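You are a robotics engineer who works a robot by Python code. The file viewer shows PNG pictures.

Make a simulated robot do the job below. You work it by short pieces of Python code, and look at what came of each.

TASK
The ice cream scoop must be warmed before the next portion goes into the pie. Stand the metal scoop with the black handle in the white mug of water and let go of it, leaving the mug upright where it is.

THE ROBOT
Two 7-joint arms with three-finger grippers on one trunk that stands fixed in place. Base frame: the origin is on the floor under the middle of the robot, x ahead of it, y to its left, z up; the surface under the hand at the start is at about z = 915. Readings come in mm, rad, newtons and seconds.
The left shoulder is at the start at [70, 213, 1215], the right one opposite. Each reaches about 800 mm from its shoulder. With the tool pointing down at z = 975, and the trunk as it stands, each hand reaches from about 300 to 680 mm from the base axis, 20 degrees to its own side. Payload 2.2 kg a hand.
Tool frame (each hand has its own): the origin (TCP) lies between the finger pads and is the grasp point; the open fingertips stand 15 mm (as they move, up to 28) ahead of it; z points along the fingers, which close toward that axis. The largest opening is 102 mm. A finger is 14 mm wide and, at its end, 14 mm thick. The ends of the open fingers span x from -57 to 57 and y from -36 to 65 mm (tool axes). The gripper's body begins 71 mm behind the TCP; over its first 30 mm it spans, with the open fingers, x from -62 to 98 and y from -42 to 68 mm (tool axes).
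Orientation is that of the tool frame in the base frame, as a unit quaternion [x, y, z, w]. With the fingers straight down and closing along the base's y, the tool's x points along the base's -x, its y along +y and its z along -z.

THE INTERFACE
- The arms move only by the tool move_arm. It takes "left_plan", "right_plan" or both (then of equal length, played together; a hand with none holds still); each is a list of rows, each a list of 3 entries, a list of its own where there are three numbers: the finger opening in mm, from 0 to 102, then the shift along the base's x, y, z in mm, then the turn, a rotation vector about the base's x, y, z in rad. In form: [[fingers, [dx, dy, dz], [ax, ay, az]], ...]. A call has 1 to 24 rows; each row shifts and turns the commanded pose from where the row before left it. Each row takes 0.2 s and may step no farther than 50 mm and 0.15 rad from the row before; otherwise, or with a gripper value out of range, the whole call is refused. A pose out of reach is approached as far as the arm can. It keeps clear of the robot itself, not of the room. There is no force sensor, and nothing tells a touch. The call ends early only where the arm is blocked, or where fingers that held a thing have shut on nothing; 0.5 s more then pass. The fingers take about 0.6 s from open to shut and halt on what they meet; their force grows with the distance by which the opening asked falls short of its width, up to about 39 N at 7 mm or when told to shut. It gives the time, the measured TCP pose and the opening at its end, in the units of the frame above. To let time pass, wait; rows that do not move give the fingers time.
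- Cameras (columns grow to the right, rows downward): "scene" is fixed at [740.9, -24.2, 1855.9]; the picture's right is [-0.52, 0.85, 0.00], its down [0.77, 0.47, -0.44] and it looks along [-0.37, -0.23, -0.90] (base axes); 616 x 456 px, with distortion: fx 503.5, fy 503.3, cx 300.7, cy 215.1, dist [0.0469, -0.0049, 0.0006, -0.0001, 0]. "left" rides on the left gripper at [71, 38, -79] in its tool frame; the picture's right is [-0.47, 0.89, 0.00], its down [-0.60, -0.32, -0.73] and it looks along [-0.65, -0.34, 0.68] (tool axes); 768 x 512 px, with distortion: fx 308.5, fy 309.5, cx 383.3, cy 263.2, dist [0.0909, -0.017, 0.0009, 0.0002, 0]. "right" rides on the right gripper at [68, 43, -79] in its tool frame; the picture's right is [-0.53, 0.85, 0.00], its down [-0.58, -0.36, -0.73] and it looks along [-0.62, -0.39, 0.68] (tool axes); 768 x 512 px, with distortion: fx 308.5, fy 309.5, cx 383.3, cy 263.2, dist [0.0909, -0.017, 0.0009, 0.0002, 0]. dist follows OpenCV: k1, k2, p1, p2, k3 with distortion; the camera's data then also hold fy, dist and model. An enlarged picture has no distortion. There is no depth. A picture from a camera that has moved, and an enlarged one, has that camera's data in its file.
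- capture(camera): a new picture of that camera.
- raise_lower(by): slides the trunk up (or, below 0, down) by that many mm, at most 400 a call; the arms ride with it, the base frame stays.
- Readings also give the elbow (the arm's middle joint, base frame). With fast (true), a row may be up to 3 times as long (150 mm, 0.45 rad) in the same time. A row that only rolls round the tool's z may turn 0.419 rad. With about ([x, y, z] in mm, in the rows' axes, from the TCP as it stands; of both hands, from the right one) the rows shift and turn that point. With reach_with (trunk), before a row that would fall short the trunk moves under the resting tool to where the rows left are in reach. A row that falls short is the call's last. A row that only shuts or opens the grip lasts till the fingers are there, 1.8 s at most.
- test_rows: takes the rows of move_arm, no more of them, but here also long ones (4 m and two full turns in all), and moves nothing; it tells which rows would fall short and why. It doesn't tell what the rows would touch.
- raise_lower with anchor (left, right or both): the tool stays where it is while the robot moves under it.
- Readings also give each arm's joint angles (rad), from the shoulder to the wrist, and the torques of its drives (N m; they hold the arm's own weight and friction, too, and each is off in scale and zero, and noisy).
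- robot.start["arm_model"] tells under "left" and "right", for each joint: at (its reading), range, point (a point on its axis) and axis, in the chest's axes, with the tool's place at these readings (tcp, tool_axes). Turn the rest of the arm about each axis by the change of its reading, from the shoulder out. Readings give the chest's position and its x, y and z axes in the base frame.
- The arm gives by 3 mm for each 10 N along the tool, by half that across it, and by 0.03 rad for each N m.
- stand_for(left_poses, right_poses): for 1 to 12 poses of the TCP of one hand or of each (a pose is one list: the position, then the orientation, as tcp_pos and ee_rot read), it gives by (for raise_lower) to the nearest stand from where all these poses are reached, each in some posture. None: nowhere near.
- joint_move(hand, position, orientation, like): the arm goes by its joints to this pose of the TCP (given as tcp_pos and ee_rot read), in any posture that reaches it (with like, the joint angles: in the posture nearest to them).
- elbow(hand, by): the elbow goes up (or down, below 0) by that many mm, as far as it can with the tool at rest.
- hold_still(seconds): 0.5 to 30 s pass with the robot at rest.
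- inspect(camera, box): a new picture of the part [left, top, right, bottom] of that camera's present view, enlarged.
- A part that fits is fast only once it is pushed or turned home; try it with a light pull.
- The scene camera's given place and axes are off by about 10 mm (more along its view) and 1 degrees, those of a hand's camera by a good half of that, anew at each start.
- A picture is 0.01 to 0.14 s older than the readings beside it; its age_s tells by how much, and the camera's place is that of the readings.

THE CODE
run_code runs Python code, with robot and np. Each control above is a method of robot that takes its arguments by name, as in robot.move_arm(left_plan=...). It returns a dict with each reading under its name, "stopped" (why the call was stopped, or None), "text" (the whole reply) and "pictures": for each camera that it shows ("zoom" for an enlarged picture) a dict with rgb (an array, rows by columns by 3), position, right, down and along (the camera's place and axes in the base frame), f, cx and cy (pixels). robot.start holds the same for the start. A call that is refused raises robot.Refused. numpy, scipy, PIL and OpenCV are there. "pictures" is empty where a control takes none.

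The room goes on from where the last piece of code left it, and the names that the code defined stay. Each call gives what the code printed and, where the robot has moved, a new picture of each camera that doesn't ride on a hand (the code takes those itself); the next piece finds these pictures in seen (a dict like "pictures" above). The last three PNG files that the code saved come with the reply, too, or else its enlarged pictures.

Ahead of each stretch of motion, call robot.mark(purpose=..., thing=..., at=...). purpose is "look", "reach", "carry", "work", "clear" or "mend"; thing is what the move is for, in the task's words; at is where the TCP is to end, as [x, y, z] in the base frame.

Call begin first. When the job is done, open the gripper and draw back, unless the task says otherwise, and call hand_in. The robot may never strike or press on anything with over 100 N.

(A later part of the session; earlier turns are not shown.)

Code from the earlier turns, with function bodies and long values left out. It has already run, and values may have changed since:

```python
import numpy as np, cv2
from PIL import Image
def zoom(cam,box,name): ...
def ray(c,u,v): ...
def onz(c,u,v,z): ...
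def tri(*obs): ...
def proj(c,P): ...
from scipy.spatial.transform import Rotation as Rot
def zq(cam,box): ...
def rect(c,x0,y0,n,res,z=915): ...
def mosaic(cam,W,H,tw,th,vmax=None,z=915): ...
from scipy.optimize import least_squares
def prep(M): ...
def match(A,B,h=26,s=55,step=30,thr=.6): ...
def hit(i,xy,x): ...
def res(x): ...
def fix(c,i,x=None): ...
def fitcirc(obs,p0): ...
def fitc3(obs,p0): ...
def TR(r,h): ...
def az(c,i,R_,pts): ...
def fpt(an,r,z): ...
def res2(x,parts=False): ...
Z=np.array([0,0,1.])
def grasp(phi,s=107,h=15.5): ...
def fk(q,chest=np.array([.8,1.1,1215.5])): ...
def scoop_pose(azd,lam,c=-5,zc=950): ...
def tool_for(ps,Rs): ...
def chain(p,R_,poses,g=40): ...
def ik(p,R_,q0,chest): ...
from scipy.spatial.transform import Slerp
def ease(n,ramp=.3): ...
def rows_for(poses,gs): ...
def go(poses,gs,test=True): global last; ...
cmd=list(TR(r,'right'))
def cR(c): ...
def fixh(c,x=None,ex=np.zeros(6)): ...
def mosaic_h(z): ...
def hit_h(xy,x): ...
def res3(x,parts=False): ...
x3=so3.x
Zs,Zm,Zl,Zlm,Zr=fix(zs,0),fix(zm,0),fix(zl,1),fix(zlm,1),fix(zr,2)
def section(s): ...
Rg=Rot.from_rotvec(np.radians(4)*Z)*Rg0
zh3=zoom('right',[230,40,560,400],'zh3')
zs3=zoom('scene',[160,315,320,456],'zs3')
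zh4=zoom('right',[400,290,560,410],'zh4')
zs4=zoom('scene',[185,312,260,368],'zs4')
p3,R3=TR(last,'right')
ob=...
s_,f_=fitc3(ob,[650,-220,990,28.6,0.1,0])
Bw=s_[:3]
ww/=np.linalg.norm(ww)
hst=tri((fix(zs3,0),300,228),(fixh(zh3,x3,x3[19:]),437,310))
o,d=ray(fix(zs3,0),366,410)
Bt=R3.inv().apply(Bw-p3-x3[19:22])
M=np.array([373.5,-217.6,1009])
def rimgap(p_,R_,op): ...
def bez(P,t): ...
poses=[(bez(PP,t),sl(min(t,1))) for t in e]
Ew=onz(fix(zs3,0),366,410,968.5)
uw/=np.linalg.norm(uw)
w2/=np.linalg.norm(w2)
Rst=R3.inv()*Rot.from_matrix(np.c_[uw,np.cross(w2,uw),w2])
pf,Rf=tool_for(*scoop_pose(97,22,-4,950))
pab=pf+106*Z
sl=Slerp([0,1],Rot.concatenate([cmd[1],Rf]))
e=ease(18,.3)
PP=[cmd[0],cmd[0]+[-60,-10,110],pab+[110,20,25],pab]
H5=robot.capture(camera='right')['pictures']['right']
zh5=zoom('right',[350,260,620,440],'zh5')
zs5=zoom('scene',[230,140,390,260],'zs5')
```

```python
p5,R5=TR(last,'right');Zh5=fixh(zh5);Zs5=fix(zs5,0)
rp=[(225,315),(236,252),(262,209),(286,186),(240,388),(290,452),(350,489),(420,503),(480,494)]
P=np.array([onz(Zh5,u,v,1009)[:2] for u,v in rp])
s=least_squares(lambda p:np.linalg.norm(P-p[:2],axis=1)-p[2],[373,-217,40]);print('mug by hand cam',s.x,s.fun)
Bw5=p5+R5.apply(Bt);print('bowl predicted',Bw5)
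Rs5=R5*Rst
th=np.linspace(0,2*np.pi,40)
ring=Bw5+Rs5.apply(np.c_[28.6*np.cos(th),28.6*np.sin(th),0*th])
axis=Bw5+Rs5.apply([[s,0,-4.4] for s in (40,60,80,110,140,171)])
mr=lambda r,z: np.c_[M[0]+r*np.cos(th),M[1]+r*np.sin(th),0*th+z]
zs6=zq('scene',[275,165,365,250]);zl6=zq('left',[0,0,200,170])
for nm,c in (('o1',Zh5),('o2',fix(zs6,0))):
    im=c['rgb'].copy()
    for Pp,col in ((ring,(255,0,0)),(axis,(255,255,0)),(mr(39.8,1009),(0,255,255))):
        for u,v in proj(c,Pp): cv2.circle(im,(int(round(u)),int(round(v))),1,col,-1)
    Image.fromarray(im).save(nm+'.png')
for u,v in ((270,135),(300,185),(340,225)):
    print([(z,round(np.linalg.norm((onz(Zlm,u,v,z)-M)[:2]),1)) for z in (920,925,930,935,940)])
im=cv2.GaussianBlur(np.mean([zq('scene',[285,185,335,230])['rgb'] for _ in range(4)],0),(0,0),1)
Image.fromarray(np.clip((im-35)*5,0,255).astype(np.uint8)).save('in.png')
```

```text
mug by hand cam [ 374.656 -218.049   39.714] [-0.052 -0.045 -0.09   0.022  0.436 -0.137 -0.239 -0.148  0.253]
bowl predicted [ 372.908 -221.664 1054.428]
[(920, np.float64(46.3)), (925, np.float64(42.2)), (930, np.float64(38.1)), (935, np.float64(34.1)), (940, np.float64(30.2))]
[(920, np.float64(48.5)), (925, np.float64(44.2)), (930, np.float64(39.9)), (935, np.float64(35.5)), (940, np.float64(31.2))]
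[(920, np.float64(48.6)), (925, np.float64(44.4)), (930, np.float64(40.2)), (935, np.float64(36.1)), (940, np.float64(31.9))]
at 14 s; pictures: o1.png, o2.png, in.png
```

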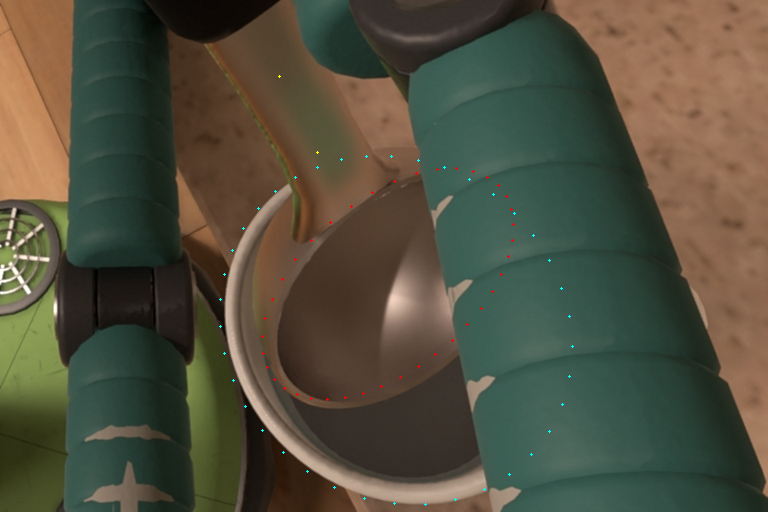

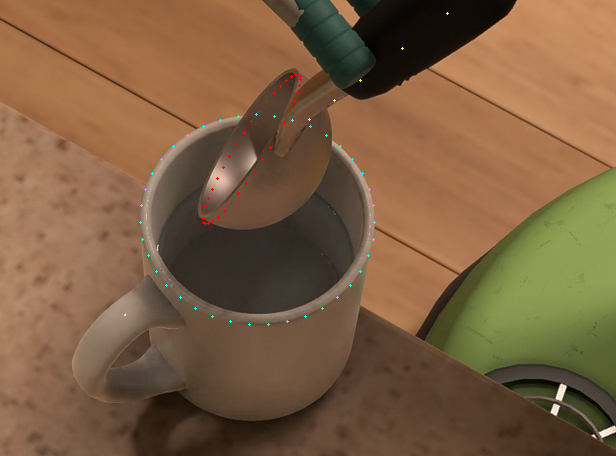

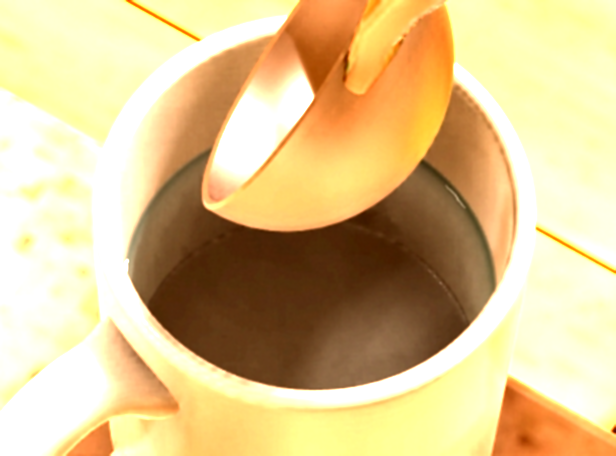

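```python
robot.mark(purpose='carry',thing='the metal scoop with the black handle',at=[float(v) for v in pf.round()])
p0=cmd[0];dv=np.array([0.6,0,-91.])
go([(p0+dv*t,Rf) for t in ease(9,.35)],25)
zh7=zoom('right',[330,200,640,460],'zh7')
zs7=zoom('scene',[260,160,380,260],'zs7')
zl7=zoom('left',[0,0,240,180],'zl7')
```

```text
t 15.9 stopped None tcp [ 351.9 -198.3 1069.1] err [ 0.776 -0.008 -0.247] [-0.255  0.073 -0.056] grip 35.8
 q [1.977, 1.836, -2.066, 2.346, -0.496, 0.71, -1.583] tau [4.62, -3.6, 8.75, 0.85, 0.88, -0.79, 0.01] elbow [24.6, -511.7, 1119.8] chest [1.0, 0.0, 1155.7]
zh7 (512, 768, 3) {'position': array([ 353. , -261.7, 1161.1]), 'right': array([ 0.879, -0.393, -0.27 ]), 'down': array([-0.476, -0.741, -0.474]), 'along': array([-0.014,  0.546, -0.838]), 'f': 626.5, 'cx': 190.2, 'cy': 127.2, 'age_s': 0.049}
zs7 (456, 616, 3) {'position': array([ 740.9,  -24.2, 1855.9]), 'right': array([-0.524,  0.852,  0.   ]), 'down': array([ 0.766,  0.471, -0.438]), 'along': array([-0.373, -0.23 , -0.899]), 'f': 2292.6, 'cx': 220.2, 'cy': 251.0, 'age_s': 0.017}
zl7 (512, 768, 3) {'position': array([ 413.5,  102.3, 1292.4]), 'right': array([ 0.464,  0.886, -0.002]), 'down': array([ 0.605, -0.316,  0.731]), 'along': array([ 0.647, -0.34 , -0.683]), 'f': 924.6, 'cx': 1112.6, 'cy': 740.7, 'age_s': 0.042}
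at 16 s; pictures: scene, zh7.png, zs7.png, zl7.png
```

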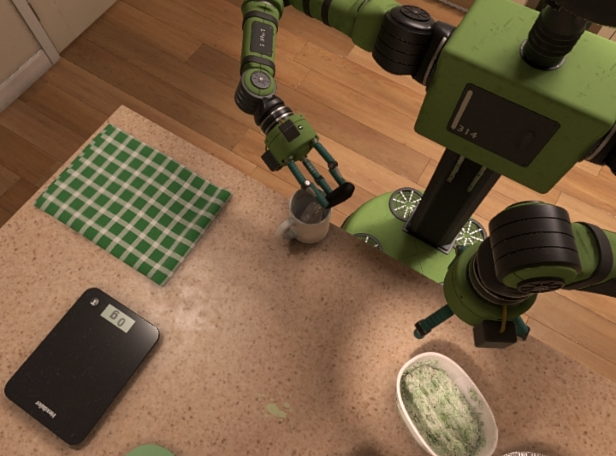

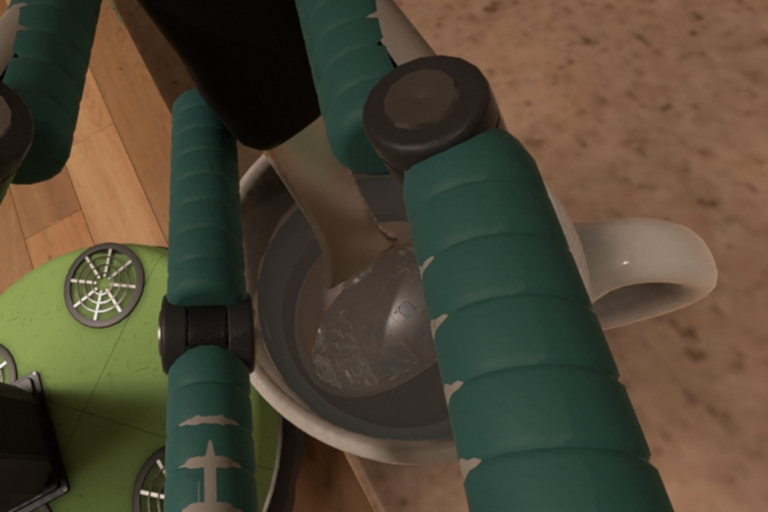

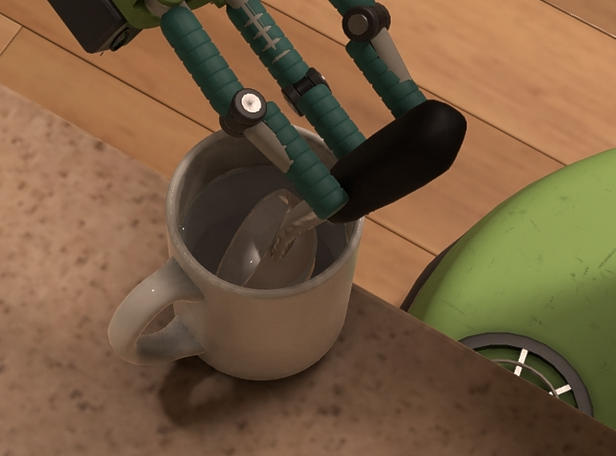

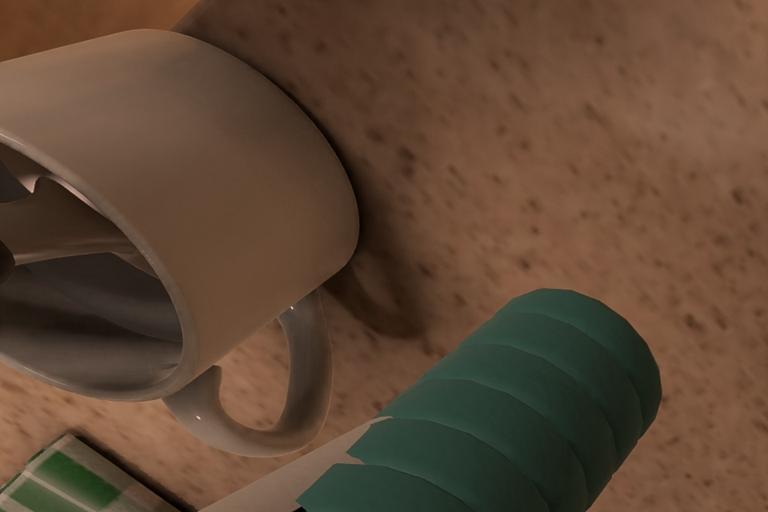

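```python
def jac(q):
    q=np.array(q,float);f=lambda q:(lambda t:t[0]+t[1]@Bt)(fk(q))
    return np.array([(f(q+1e-5*np.eye(7)[k])-f(q))/1e-5 for k in range(7)])/1000
tau0=np.array(last['right_joint torques']);print(jac(last['right_joint angles']).T)
def force():
    J=jac(last['right_joint angles']);dt=np.array(last['right_joint torques'])-tau0
    return -np.linalg.lstsq(J,dt,rcond=None)[0],dt
p0=cmd[0].copy()
go([(p0-4.5*Z,Rf),(p0-9*Z,Rf)],25);print(force())
zh8=zoom('right',[330,200,640,460],'zh8')
zs8=zoom('scene',[260,160,380,260],'zs8')
```

```text
[[ 0.19  -0.008  0.183 -0.267 -0.078 -0.206 -0.101]
 [ 0.    -0.205 -0.077  0.358  0.131  0.063  0.03 ]
 [ 0.305 -0.003  0.296  0.065  0.098 -0.058 -0.029]]
t 16.9 stopped None tcp [ 351.6 -197.5 1061.3] err [0.476 0.792 0.953] [-0.191  0.105 -0.121] grip 35.8
 q [2.026, 1.847, -2.14, 2.342, -0.517, 0.712, -1.595] tau [4.57, -3.42, 8.79, 1.48, 0.89, -0.75, -0.02] elbow [23.2, -509.8, 1115.8] chest [0.9, 0.0, 1155.9]
(array([ 1.278, -0.051, -0.886]), array([-0.05,  0.18,  0.04,  0.63,  0.01,  0.04, -0.03]))
zh8 (512, 768, 3) {'position': array([ 351.9, -262.7, 1154.2]), 'right': array([ 0.88 , -0.391, -0.27 ]), 'down': array([-0.475, -0.741, -0.475]), 'along': array([-0.014,  0.546, -0.838]), 'f': 626.5, 'cx': 190.2, 'cy': 127.2, 'age_s': 0.035}
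zs8 (456, 616, 3) {'position': array([ 740.9,  -24.2, 1855.9]), 'right': array([-0.524,  0.852,  0.   ]), 'down': array([ 0.766,  0.471, -0.438]), 'along': array([-0.373, -0.23 , -0.899]), 'f': 2292.6, 'cx': 220.2, 'cy': 251.0, 'age_s': 0.037}
at 17 s; pictures: scene, zh8.png, zs8.png
```

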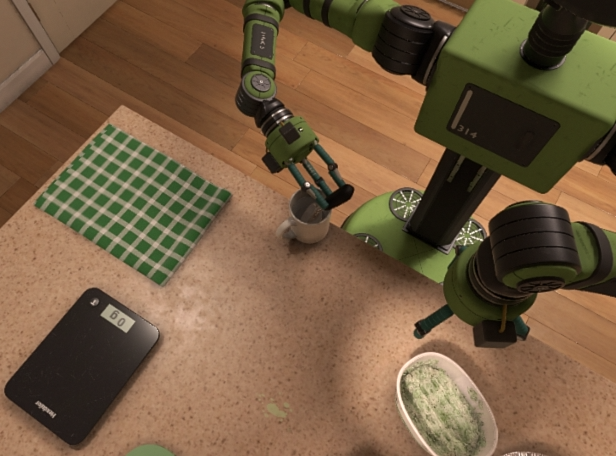

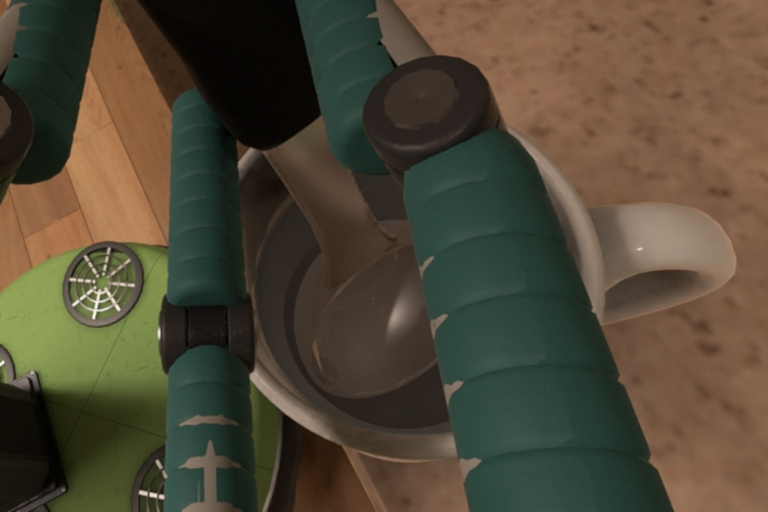

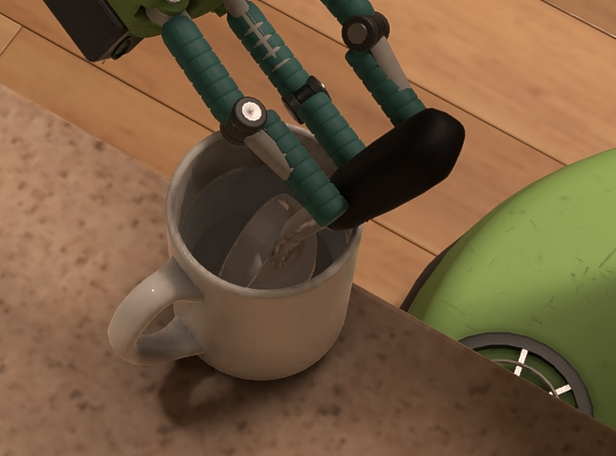

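```python
tau0=np.array(last['right_joint torques'])
p0=cmd[0].copy()
go([(p0-4*Z,Rf),(p0-7*Z,Rf)],25);print(force())
zh9=zoom('right',[330,200,640,460],'zh9')
zs9=zoom('scene',[260,160,380,260],'zs9')
```

```text
t 17.7 stopped None tcp [ 351.7 -198.  1053.7] err [0.576 0.292 0.353] [-0.255  0.073 -0.056] grip 35.8
 q [2.021, 1.843, -2.164, 2.337, -0.51, 0.705, -1.63] tau [4.62, -4.26, 8.66, 1.21, 0.96, -0.7, -0.06] elbow [23.2, -509.8, 1115.8] chest [1.0, 0.0, 1155.9]
(array([-2.925, -2.59 ,  1.918]), array([ 0.05, -0.84, -0.13, -0.27,  0.07,  0.05, -0.04]))
zh9 (512, 768, 3) {'position': array([ 351.5, -262.4, 1146.6]), 'right': array([ 0.879, -0.393, -0.272]), 'down': array([-0.477, -0.74 , -0.474]), 'along': array([-0.015,  0.546, -0.837]), 'f': 626.5, 'cx': 190.2, 'cy': 127.2, 'age_s': 0.038}
zs9 (456, 616, 3) {'position': array([ 740.9,  -24.2, 1855.9]), 'right': array([-0.524,  0.852,  0.   ]), 'down': array([ 0.766,  0.471, -0.438]), 'along': array([-0.373, -0.23 , -0.899]), 'f': 2292.6, 'cx': 220.2, 'cy': 251.0, 'age_s': 0.039}
at 18 s; pictures: scene, zh9.png, zs9.png
```

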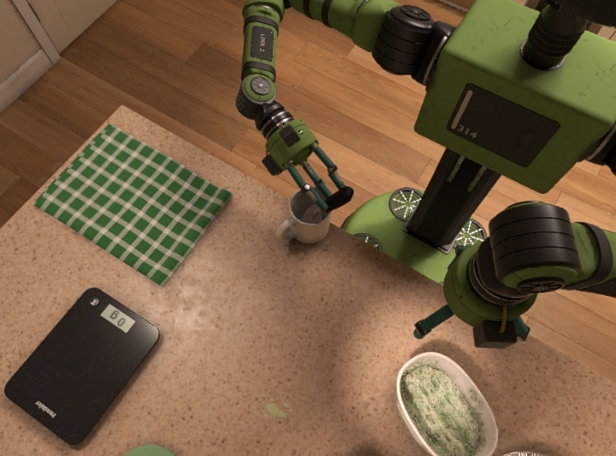

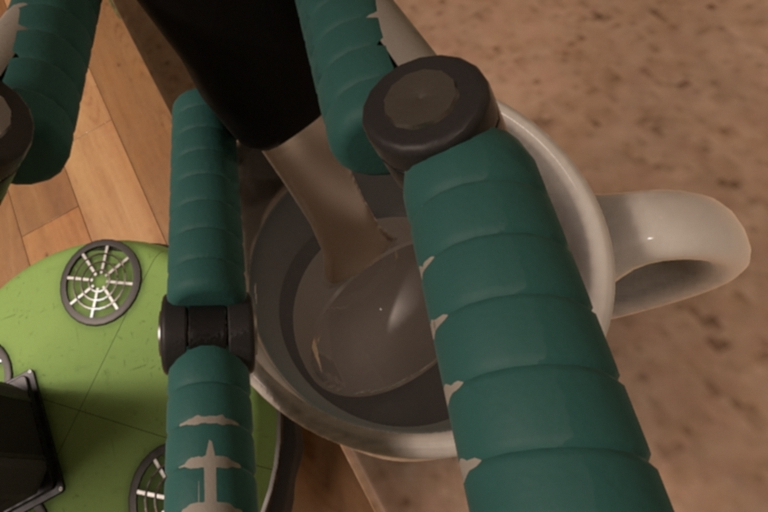

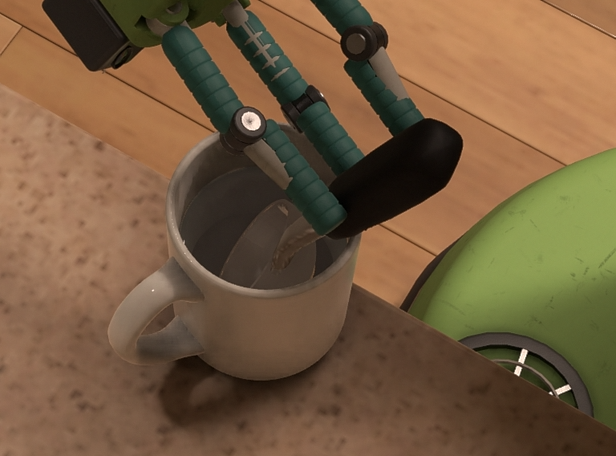

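```python
p0=cmd[0].copy();pe=p0+[0,1.0,-2]
print([(op,round(float(rimgap(pe,Rf,op)),1)) for op in (36,44,47,52,60)])
go([(pe,Rf)],25);print(force())
pend=pe+Rf.apply([0,0,-100])+55*Z
robot.mark(purpose='clear',thing='the metal scoop with the black handle',at=[float(v) for v in pend.round()])
go([(pe,Rf),(pe,Rf)],46)
zh10=zoom('right',[230,40,640,460],'zh10')
zs10=zoom('scene',[260,160,380,260],'zs10')
```

```text
[(36, 8.0), (44, 4.6), (47, 3.3), (52, 1.2), (60, -2.0)]
t 18.3 stopped None tcp [ 351.2 -198.5 1053. ] err [ 0.076 -1.208  1.653] [-0.672 -0.045 -0.145] grip 35.8
 q [2.018, 1.84, -2.162, 2.339, -0.517, 0.698, -1.627] tau [3.06, -4.0, 7.75, 1.29, 0.56, -0.55, 0.15] elbow [24.9, -510.1, 1115.1] chest [-0.2, 0.0, 1155.6]
(array([-1.355, -1.859,  4.977]), array([-1.51, -0.58, -1.04, -0.19, -0.33,  0.2 ,  0.17]))
t 19.0 stopped None tcp [ 350.9 -199.  1050.7] err [-0.224 -1.708 -0.647] [ 0.088 -0.123 -0.222] grip 43.9
 q [2.021, 1.841, -2.182, 2.337, -0.499, 0.695, -1.653] tau [5.41, -3.41, 8.09, 1.62, 0.8, -0.48, -0.01] elbow [25.9, -508.5, 1116.3] chest [0.2, -0.1, 1155.5]
zh10 (512, 768, 3) {'position': array([ 351.4, -262.3, 1142.6]), 'right': array([ 0.879, -0.393, -0.27 ]), 'down': array([-0.477, -0.736, -0.48 ]), 'along': array([-0.01 ,  0.551, -0.835]), 'f': 391.5, 'cx': 324.2, 'cy': 271.4, 'age_s': 0.026}
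zs10 (456, 616, 3) {'position': array([ 740.9,  -24.2, 1855.9]), 'right': array([-0.524,  0.852,  0.   ]), 'down': array([ 0.766,  0.471, -0.438]), 'along': array([-0.373, -0.23 , -0.899]), 'f': 2292.6, 'cx': 220.2, 'cy': 251.0, 'age_s': 0.049}
at 20 s; pictures: scene, zh10.png, zs10.png
```

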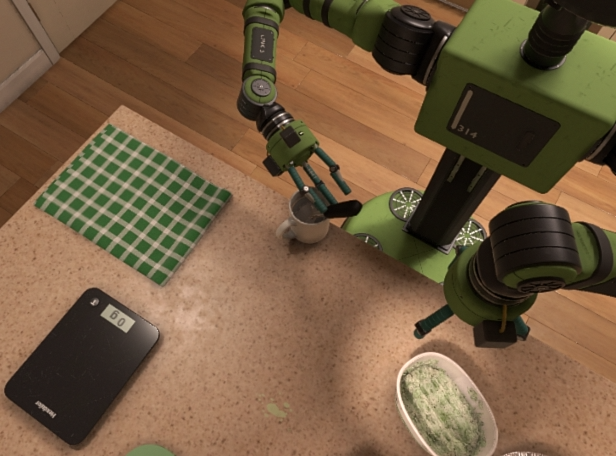

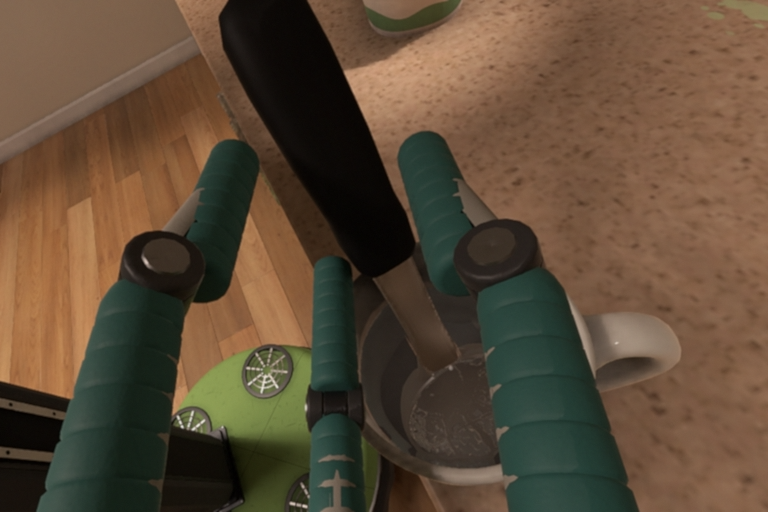

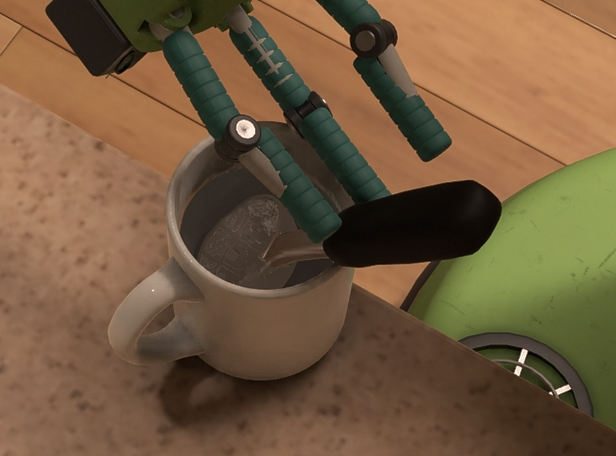

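```python
p0=cmd[0].copy();e=ease(8,.35)
poses=[(p0+(pend-p0)*t,Rf) for t in e];gs=[46,46,46,46,46,70,100,100]
print([round(float(rimgap(p_,Rf,g)),1) for (p_,_),g in zip(poses,gs)])
robot.mark(purpose='clear',thing='the metal scoop with the black handle',at=[float(v) for v in pend.round()])
go(poses,gs)
H11=robot.capture(camera='right')['pictures']['right'];Image.fromarray(H11['rgb']).save('h11.png')
zs11=zoom('scene',[260,160,380,260],'zs11')
zl11=zoom('left',[0,0,240,180],'zl11')
```

```text
[5.5, 12.9, 26.1, 41.1, 57.9, 66.0, 67.9, 71.8]
t 21.8 stopped None tcp [ 317.7 -289.7 1128.1] err [ 0.386 -0.914 -0.287] [-0.064 -0.06   0.098] grip 97.0
 q [2.054, 2.032, -1.805, 2.166, -0.445, 1.171, -1.435] tau [2.82, -5.43, 8.98, 0.03, 1.08, -0.68, 0.08] elbow [-24.8, -495.5, 1100.5] chest [0.2, -0.1, 1155.2]
zs11 (456, 616, 3) {'position': array([ 740.9,  -24.2, 1855.9]), 'right': array([-0.524,  0.852,  0.   ]), 'down': array([ 0.766,  0.471, -0.438]), 'along': array([-0.373, -0.23 , -0.899]), 'f': 2292.6, 'cx': 220.2, 'cy': 251.0, 'age_s': 0.021}
zl11 (512, 768, 3) {'position': array([ 413.3,  102.3, 1292.5]), 'right': array([ 0.464,  0.886, -0.002]), 'down': array([ 0.605, -0.315,  0.731]), 'along': array([ 0.647, -0.34 , -0.682]), 'f': 924.6, 'cx': 1112.6, 'cy': 740.7, 'age_s': 0.046}
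at 22 s; pictures: scene, h11.png, zs11.png, zl11.png
```

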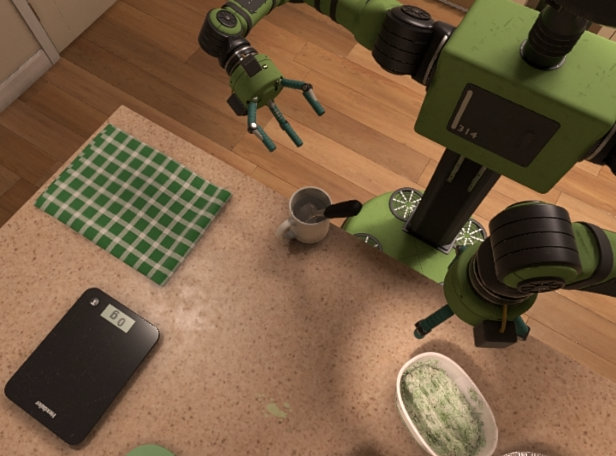

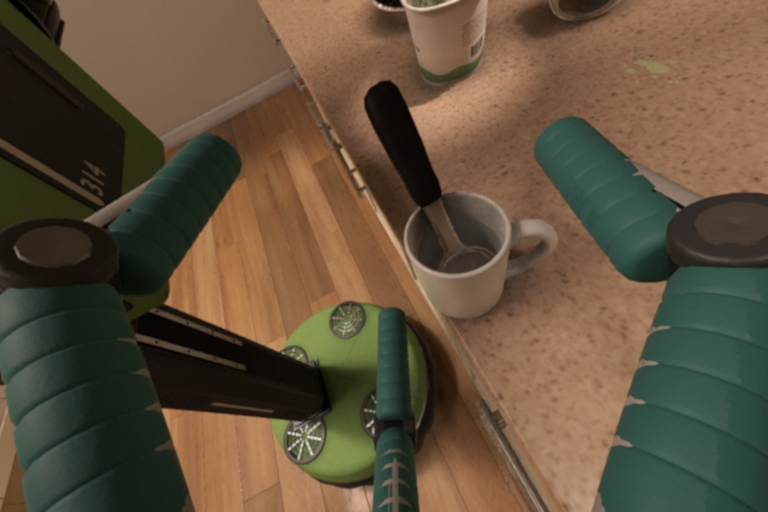

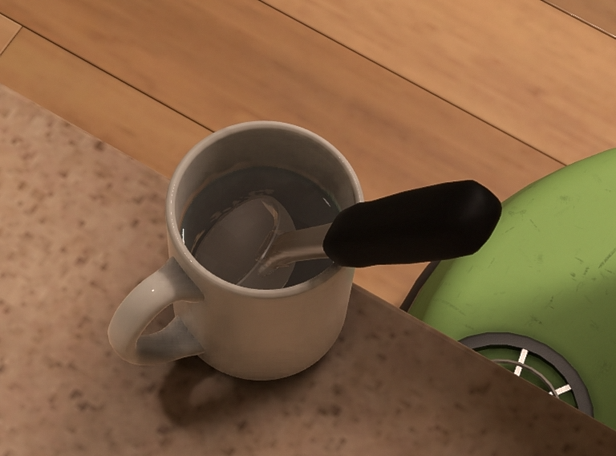

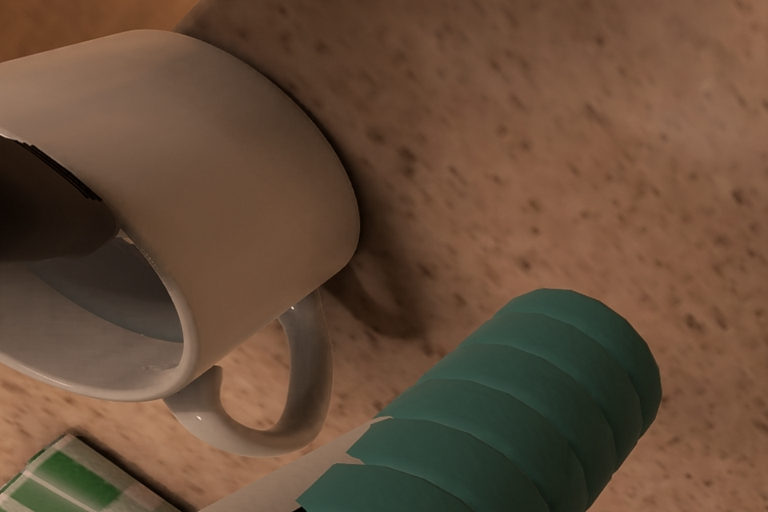

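Request:
hand_in()

```text
Handed in.
```

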